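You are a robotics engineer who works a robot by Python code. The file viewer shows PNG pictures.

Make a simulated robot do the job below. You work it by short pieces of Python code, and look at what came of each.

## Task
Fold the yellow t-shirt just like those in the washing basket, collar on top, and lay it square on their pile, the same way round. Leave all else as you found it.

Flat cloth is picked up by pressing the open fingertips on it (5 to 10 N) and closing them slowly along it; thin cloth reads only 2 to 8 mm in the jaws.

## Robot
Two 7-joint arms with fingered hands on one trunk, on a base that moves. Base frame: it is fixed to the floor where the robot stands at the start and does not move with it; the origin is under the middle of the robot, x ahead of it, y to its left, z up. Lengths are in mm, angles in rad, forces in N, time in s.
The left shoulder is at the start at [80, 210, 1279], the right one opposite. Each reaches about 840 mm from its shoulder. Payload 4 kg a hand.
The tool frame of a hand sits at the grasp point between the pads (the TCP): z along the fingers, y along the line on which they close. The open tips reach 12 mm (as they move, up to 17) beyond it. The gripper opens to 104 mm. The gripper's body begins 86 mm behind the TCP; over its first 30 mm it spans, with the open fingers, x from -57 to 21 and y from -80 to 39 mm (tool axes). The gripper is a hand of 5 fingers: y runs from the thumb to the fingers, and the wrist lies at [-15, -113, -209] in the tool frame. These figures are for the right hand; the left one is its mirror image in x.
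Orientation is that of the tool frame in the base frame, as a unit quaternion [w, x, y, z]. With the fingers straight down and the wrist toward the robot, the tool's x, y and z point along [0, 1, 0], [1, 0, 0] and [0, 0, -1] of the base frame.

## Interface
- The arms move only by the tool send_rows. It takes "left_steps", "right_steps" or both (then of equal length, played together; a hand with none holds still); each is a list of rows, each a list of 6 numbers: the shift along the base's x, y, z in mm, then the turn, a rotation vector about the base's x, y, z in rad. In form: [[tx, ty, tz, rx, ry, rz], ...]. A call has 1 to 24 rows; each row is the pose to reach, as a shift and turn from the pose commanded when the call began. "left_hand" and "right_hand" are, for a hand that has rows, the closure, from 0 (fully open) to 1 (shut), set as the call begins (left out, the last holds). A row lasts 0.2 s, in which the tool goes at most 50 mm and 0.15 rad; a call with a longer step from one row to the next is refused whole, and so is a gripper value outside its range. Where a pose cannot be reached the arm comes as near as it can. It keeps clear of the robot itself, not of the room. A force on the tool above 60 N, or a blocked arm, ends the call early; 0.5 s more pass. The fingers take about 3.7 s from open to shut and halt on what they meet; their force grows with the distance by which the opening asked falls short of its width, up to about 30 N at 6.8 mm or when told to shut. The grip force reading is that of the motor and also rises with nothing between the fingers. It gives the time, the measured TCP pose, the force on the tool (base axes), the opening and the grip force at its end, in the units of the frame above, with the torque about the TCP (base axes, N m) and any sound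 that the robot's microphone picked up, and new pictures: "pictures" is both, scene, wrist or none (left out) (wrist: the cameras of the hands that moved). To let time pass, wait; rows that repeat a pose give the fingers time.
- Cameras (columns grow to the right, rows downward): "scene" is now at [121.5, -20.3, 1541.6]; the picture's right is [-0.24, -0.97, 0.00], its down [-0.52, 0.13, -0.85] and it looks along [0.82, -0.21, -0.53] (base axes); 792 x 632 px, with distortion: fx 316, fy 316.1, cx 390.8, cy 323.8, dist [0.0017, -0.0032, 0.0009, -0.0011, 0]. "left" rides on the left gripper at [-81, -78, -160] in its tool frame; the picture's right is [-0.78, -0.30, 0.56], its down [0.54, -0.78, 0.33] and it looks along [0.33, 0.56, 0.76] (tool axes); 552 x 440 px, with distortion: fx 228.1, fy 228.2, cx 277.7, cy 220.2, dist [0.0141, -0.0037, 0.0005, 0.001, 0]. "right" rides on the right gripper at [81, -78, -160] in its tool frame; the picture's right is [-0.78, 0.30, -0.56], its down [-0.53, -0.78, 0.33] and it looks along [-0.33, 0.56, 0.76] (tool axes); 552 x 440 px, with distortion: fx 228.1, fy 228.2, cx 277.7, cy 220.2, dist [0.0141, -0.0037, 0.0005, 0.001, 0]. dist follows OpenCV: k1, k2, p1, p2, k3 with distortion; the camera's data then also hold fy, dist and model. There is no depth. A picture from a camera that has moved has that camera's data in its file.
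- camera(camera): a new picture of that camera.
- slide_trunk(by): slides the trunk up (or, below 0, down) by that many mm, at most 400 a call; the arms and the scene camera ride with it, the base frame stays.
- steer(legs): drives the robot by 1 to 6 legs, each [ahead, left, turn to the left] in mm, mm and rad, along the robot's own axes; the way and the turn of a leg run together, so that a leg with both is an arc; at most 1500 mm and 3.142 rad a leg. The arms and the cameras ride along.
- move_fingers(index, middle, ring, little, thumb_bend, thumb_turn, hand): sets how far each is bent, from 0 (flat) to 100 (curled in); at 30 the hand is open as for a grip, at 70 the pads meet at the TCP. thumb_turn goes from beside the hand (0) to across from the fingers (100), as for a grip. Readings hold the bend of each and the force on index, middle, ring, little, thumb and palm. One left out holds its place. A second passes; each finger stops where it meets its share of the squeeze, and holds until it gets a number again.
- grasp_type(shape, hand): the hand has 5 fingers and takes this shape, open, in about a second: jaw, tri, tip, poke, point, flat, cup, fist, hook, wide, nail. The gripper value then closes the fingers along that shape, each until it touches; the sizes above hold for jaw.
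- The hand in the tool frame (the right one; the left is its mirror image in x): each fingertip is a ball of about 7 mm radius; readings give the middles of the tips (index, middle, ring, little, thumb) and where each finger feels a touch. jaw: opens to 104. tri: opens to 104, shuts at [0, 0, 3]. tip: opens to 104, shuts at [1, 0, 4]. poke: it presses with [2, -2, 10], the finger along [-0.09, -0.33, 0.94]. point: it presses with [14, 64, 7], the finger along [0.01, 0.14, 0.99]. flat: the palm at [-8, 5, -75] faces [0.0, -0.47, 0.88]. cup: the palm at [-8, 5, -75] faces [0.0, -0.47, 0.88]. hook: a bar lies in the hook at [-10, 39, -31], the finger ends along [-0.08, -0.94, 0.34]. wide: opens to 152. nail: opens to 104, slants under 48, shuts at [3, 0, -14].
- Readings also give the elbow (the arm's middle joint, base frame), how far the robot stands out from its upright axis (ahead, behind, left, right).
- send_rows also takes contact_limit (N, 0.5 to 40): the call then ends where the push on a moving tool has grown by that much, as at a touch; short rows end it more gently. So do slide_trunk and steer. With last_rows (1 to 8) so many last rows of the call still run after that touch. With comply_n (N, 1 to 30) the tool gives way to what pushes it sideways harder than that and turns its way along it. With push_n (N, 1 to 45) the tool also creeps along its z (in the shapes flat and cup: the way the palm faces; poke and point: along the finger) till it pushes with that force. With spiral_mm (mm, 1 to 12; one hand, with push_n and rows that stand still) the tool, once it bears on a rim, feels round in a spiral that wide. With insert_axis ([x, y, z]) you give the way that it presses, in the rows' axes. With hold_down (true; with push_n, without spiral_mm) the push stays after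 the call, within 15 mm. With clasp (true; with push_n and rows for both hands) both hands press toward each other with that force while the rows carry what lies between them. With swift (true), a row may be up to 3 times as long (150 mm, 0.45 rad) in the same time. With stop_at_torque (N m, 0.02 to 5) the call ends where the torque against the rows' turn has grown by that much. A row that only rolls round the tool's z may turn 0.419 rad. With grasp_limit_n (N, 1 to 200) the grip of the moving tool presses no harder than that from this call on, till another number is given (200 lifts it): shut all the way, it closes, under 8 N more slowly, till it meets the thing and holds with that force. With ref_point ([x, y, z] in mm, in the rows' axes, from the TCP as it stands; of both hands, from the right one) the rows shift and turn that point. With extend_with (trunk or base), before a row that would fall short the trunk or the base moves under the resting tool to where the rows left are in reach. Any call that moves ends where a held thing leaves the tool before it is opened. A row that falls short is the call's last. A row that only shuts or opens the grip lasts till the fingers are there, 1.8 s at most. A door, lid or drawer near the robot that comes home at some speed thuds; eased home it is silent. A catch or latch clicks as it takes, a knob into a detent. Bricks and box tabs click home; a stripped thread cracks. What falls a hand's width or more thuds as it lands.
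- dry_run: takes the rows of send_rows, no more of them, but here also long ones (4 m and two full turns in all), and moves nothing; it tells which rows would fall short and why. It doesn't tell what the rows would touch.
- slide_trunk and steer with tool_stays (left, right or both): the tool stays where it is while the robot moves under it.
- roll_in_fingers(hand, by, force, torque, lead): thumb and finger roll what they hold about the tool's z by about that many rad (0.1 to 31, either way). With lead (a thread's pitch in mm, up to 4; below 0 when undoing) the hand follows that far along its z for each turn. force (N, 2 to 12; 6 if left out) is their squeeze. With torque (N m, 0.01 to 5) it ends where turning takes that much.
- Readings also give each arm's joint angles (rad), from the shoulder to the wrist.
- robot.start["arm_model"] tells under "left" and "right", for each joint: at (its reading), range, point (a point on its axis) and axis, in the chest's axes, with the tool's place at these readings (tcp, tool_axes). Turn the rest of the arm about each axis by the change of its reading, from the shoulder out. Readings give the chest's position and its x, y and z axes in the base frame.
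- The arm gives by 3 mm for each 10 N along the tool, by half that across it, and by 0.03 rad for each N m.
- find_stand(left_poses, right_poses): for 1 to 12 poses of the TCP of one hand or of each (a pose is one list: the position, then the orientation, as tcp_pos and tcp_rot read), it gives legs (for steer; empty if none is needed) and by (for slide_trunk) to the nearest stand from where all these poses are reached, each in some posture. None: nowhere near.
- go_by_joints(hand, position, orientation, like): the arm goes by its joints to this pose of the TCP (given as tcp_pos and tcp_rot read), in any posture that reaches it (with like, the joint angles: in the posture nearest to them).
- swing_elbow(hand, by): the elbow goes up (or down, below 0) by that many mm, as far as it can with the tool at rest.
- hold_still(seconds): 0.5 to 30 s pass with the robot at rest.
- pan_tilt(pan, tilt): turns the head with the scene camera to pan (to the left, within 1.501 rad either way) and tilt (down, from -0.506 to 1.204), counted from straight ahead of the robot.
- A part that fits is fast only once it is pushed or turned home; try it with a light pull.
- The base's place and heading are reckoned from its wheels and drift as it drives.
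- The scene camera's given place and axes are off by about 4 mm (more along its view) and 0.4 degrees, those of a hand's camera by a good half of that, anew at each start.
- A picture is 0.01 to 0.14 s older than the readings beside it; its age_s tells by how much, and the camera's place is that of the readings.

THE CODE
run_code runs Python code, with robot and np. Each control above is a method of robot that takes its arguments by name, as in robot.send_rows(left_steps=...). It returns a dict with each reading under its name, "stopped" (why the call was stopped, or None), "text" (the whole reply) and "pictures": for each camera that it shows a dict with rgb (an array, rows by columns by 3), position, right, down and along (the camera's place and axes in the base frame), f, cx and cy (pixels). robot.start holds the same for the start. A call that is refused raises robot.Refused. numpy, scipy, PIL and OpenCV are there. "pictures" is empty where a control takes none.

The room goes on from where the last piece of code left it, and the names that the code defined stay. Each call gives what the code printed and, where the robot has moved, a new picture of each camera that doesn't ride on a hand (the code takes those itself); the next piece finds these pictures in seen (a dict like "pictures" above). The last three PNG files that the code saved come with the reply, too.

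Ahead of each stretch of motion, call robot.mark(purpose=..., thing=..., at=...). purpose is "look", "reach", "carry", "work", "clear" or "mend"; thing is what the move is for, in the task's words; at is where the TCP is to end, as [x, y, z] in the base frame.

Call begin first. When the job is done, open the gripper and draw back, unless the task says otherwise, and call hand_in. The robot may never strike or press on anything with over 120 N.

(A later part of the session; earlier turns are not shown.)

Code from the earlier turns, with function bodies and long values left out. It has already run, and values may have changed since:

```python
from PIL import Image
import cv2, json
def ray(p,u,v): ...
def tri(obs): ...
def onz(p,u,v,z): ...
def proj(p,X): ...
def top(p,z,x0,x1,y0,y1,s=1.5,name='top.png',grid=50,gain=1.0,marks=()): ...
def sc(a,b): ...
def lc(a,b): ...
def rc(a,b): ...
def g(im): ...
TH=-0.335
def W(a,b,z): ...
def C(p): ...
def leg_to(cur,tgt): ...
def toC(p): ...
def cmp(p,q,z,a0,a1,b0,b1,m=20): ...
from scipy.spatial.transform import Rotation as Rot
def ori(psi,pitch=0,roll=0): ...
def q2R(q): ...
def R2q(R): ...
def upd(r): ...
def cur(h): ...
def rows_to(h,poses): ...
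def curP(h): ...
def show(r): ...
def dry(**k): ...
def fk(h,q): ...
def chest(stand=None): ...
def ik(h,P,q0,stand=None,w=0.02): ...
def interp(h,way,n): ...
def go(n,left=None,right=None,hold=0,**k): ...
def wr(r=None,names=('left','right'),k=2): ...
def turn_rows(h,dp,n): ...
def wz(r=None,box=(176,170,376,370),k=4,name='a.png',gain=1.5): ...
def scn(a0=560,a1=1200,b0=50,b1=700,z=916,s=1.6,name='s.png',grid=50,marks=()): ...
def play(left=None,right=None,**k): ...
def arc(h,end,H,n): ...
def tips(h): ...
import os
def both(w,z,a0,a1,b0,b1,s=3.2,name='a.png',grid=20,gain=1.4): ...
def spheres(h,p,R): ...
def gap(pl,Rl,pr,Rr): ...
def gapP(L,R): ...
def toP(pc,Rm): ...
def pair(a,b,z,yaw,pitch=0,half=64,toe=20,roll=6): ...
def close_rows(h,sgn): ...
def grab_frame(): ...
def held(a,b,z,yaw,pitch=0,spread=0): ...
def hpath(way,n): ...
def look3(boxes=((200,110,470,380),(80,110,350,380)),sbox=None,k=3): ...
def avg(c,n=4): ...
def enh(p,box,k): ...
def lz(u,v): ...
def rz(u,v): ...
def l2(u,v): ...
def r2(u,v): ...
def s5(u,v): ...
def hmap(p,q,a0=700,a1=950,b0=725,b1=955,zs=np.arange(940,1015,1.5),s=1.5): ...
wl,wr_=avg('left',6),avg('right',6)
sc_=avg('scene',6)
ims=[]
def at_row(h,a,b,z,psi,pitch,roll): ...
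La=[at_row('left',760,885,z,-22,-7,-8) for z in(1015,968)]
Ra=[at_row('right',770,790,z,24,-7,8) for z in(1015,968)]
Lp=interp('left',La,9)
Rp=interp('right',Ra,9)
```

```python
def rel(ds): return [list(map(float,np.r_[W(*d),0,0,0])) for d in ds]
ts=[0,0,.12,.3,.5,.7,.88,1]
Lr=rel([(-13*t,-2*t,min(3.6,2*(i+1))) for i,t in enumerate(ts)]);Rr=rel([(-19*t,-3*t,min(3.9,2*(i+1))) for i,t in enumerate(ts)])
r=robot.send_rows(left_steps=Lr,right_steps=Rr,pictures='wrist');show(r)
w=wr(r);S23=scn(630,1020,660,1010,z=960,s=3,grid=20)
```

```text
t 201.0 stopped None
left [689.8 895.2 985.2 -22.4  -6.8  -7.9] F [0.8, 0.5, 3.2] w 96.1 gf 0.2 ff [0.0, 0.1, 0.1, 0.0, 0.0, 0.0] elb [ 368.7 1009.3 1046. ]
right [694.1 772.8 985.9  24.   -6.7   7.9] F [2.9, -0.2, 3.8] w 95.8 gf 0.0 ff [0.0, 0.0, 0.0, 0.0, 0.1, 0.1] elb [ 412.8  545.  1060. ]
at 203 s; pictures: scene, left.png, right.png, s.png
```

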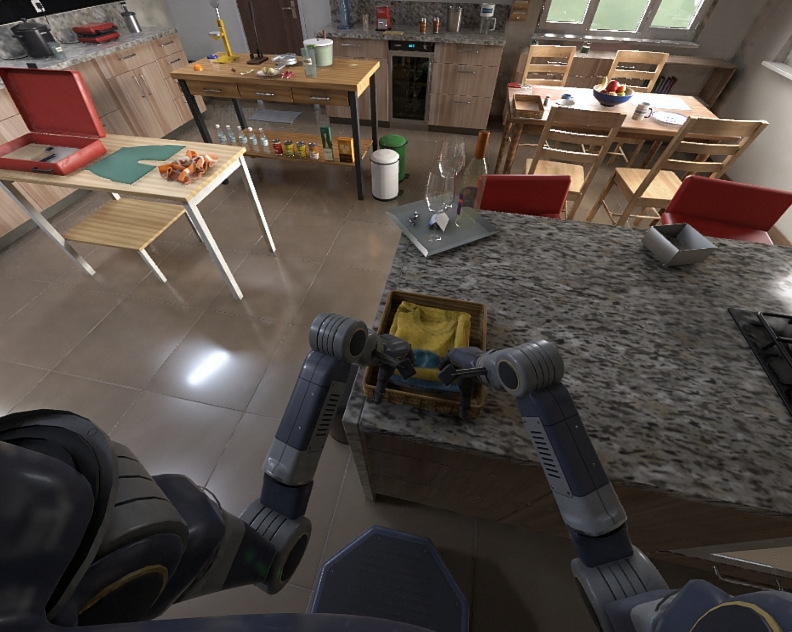

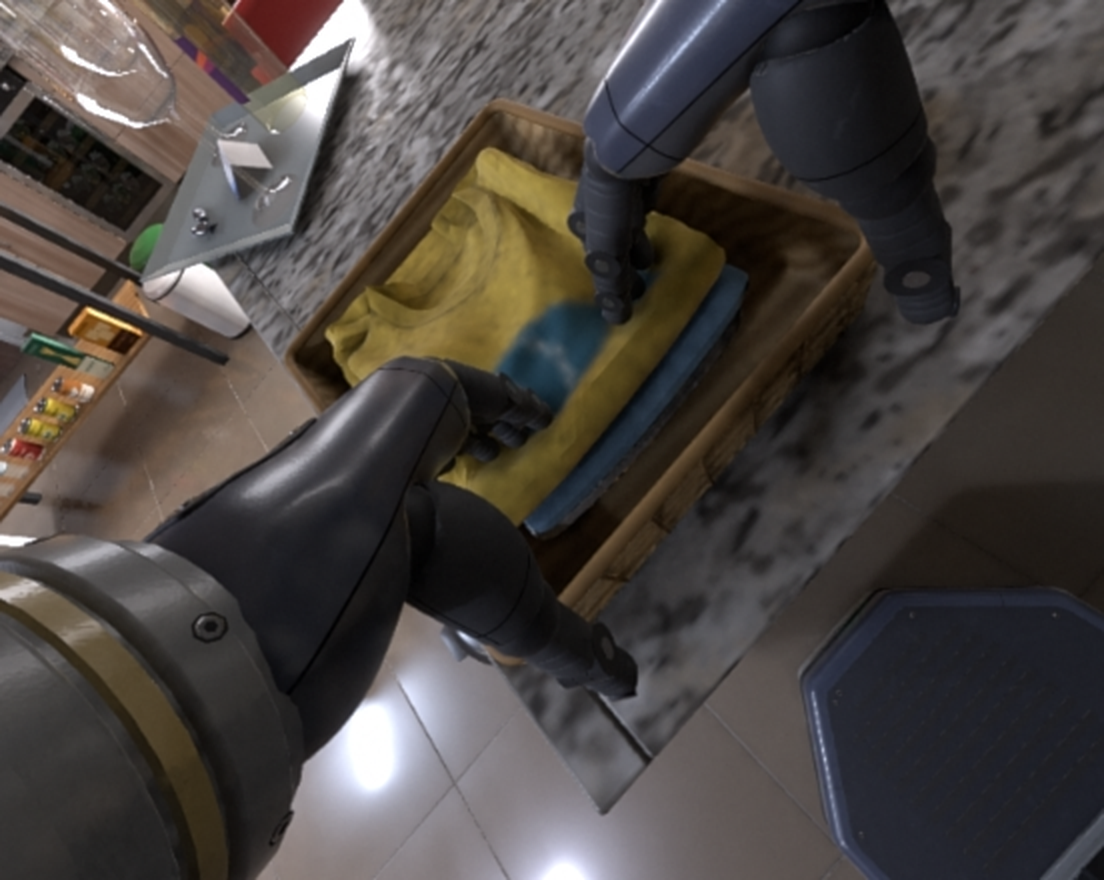

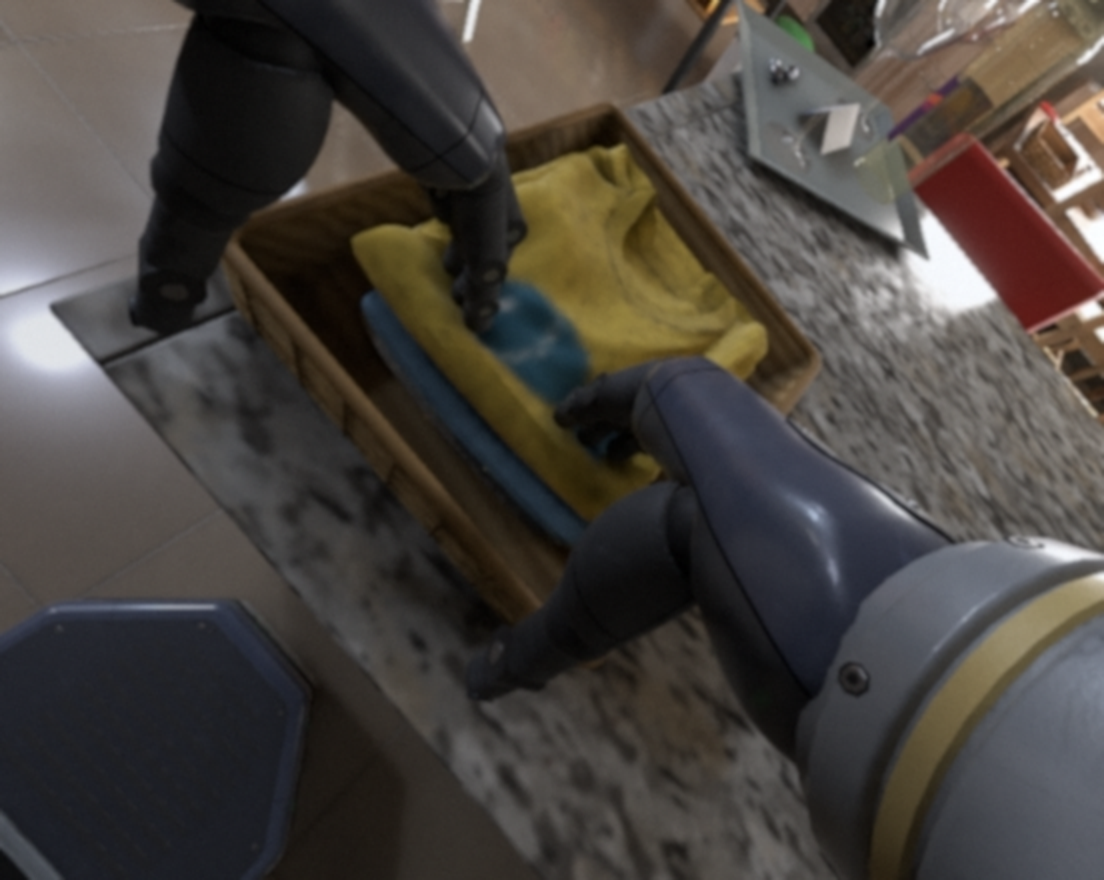

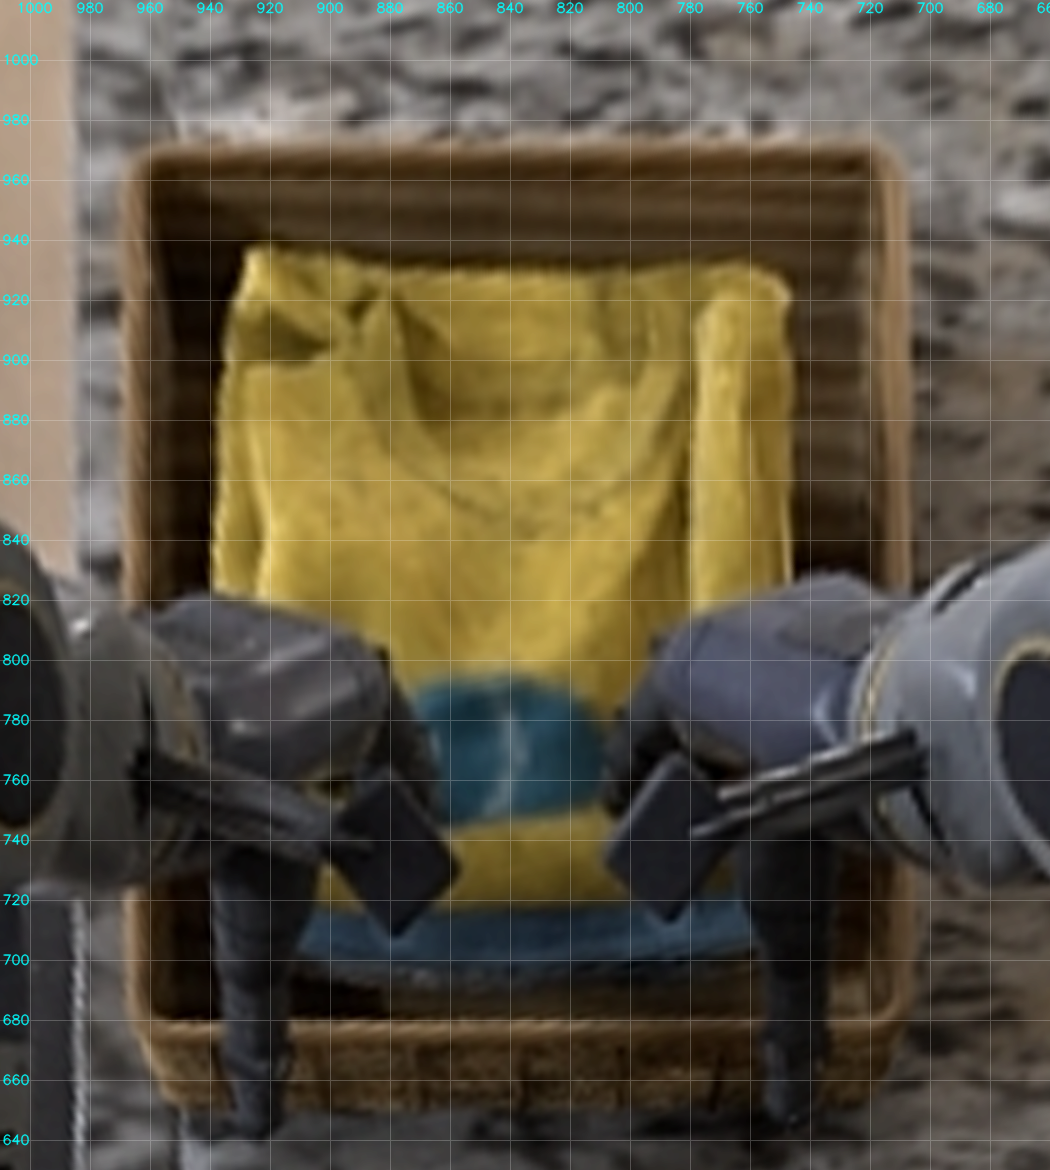

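```python
robot.mark(purpose='clear',thing='yellow t-shirt on the pile',at=W(665,690,1110).tolist())
PL,PR=curP('left'),curP('right')
r=go(11,left=[(PL[0],PL[1],1020,*PL[3:]),(680,925,1075,-16,-2,-5),(665,960,1110,-12,0,-3)],right=[(PR[0],PR[1],1020,*PR[3:]),(680,740,1075,18,-2,5),(665,700,1110,12,0,3)],left_hand=0,right_hand=0)
wl,wr_=avg('left',6),avg('right',6);sc_=avg('scene',6);sc_['position']=sc_['position']+np.array([8.,-1,0])
Image.fromarray(wl['rgb']).crop((200,40,552,380)).resize((1056,1020),Image.LANCZOS).save('left.png');Image.fromarray(wr_['rgb']).crop((0,40,352,380)).resize((1056,1020),Image.LANCZOS).save('right.png')
ims=[]
for p in(wl,sc_,wr_):
    top(p,970,660,980,700,980,2,'t.png',grid=20,gain=1.5);ims.append(np.array(Image.open('t.png')))
os.remove('t.png');Image.fromarray(np.hstack(ims)).save('a.png')
hmap(wl,wr_,zs=np.arange(945,1010,1.5))
```

```text
t 206.2 stopped None
left [ 664.4  959.9 1109.1  -11.9   -0.3   -3.3] F [0.6, -0.6, 0.7] w 96.5 gf 0.2 ff [0.0, 0.0, 0.0, 0.0, 0.1, 0.0] elb [ 411.3  993.4 1056. ]
right [ 665.7  700.2 1107.9   12.2   -0.5    2.9] F [1.9, 0.1, 1.4] w 95.4 gf 0.1 ff [0.0, 0.1, 0.0, 0.1, 0.0, 0.1] elb [ 439.7  519.4 1076. ]
   b:  930  915  900  885  870  855  840  825  810  795  780  765  750
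930    967    .    .    .    .    . 1006    .    .    .    .    .    .
915    963    .    .    .    .    .    .    .    .    .    .    .  967
900    963    .    .    .    .    .    .    .  970  970  972  970  964
885    961    .    .  975  975    .    .    .    .  970  972    .  960
870    961    .    .  975  973    .    .    .  964  972  973  985  961
855    961    .    .    .  976    .    .    .    .  973  973  987  964
840    960  987    .    .    .    .    .    . 1000  973  973  969  969
825    958  991    .    .    .  951  945  970  975  975  972  970  969
810    958  991    .    .    .  955  954  976  976  976  976    .  970
795    958  984    .  975    .  970  949  978  976  975  978  975  973
780    960    .  978  970    .    .    .    .    .  976  976  976  975
765    960  960  970  972  973  975  976  978  976  975  978  976  975
750    963  963    .    .    .  973  973  963  970  985  984  973  973
735    969  969    .    .  988    .    .  973  976  994    .    .    .
720    969    .    .    . 1003    .    .    .    .    .    .    .  945
at 213 s; pictures: scene, left.png, right.png, a.png
```

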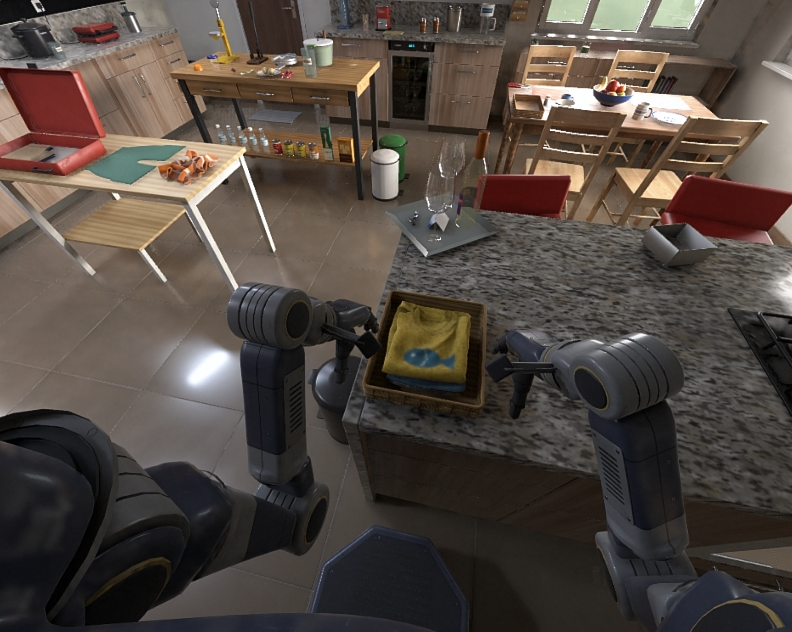

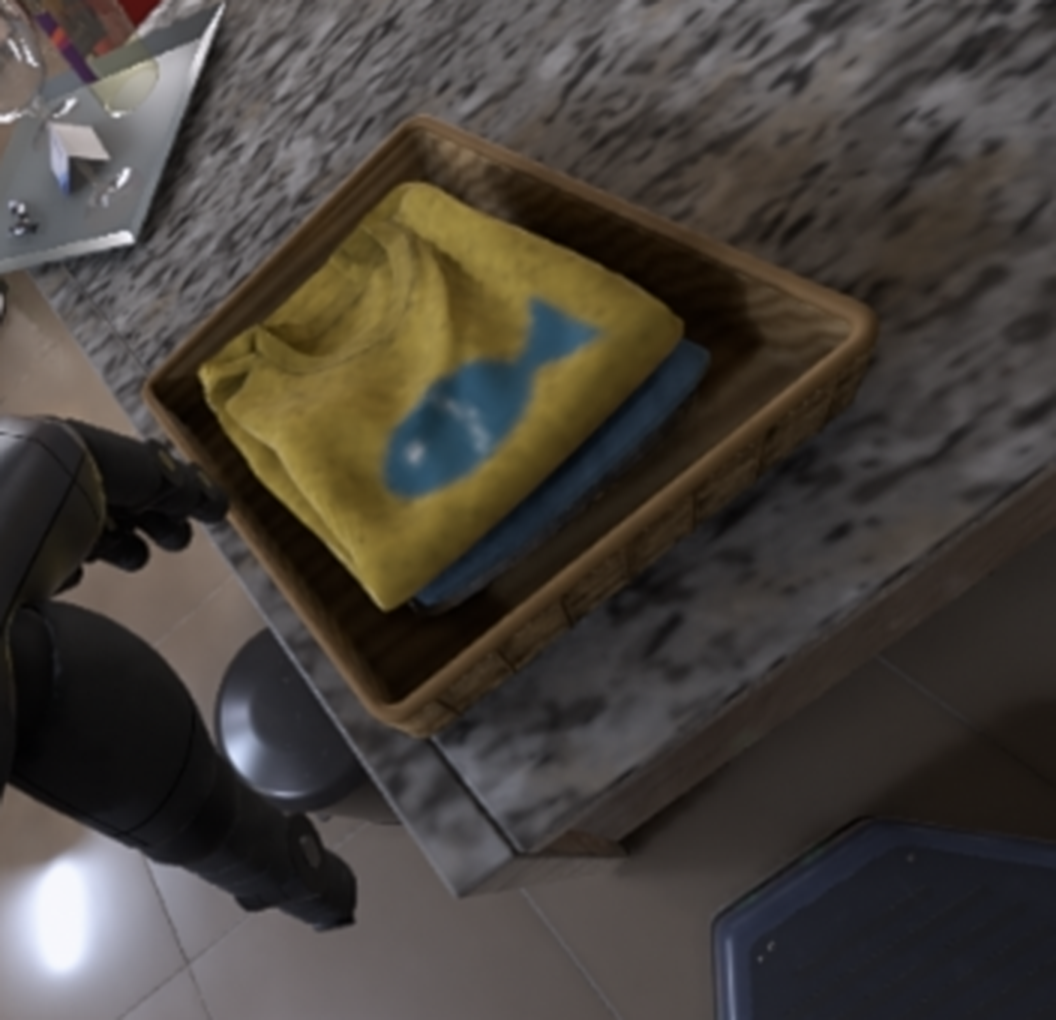

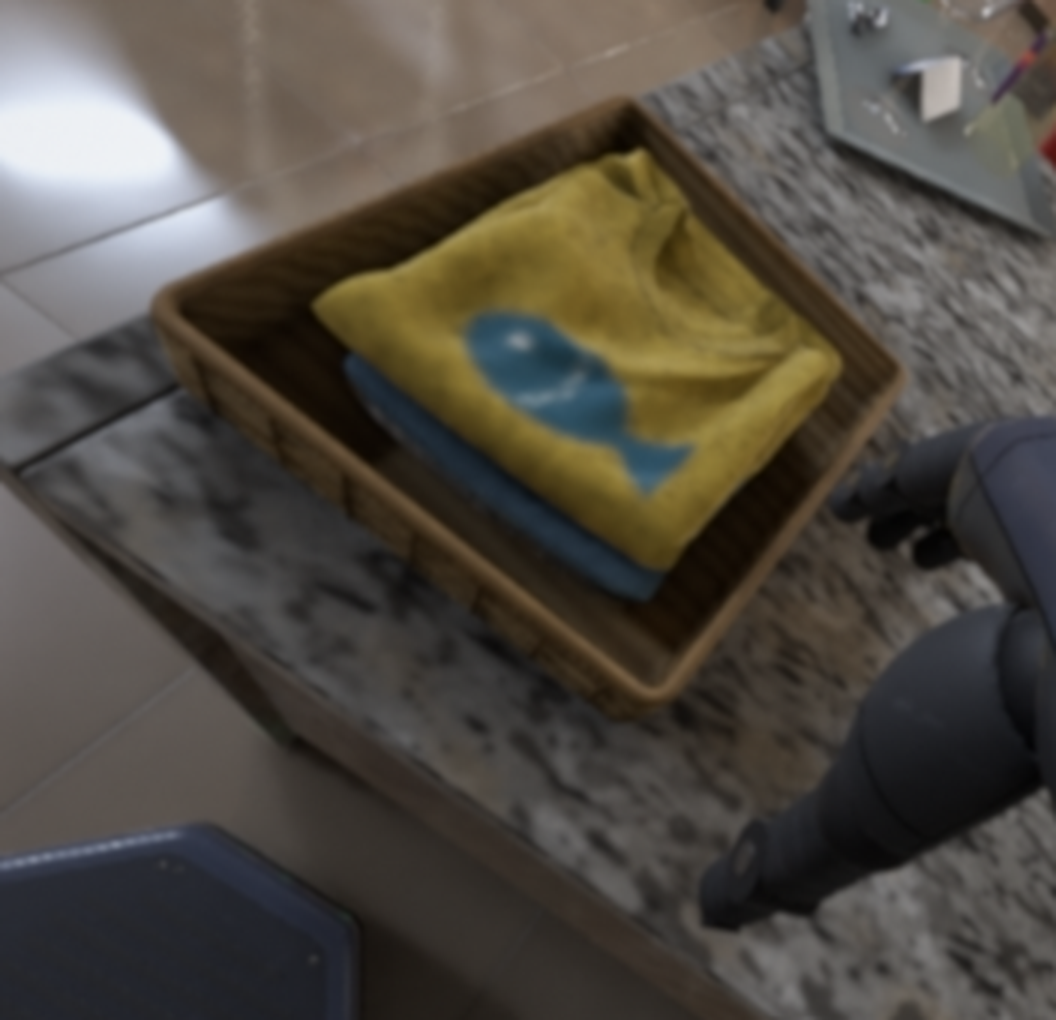

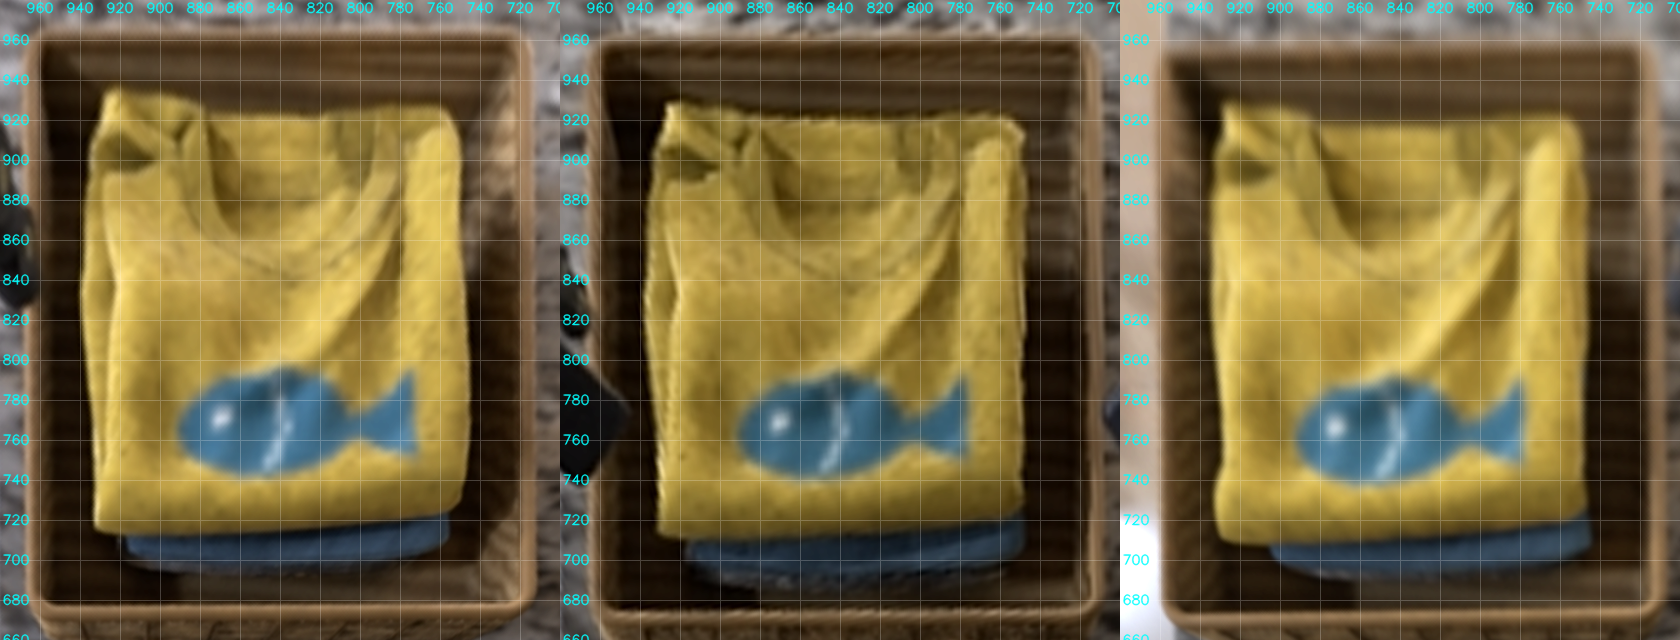

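Request:
hand_in()

```text
Handed in.
```

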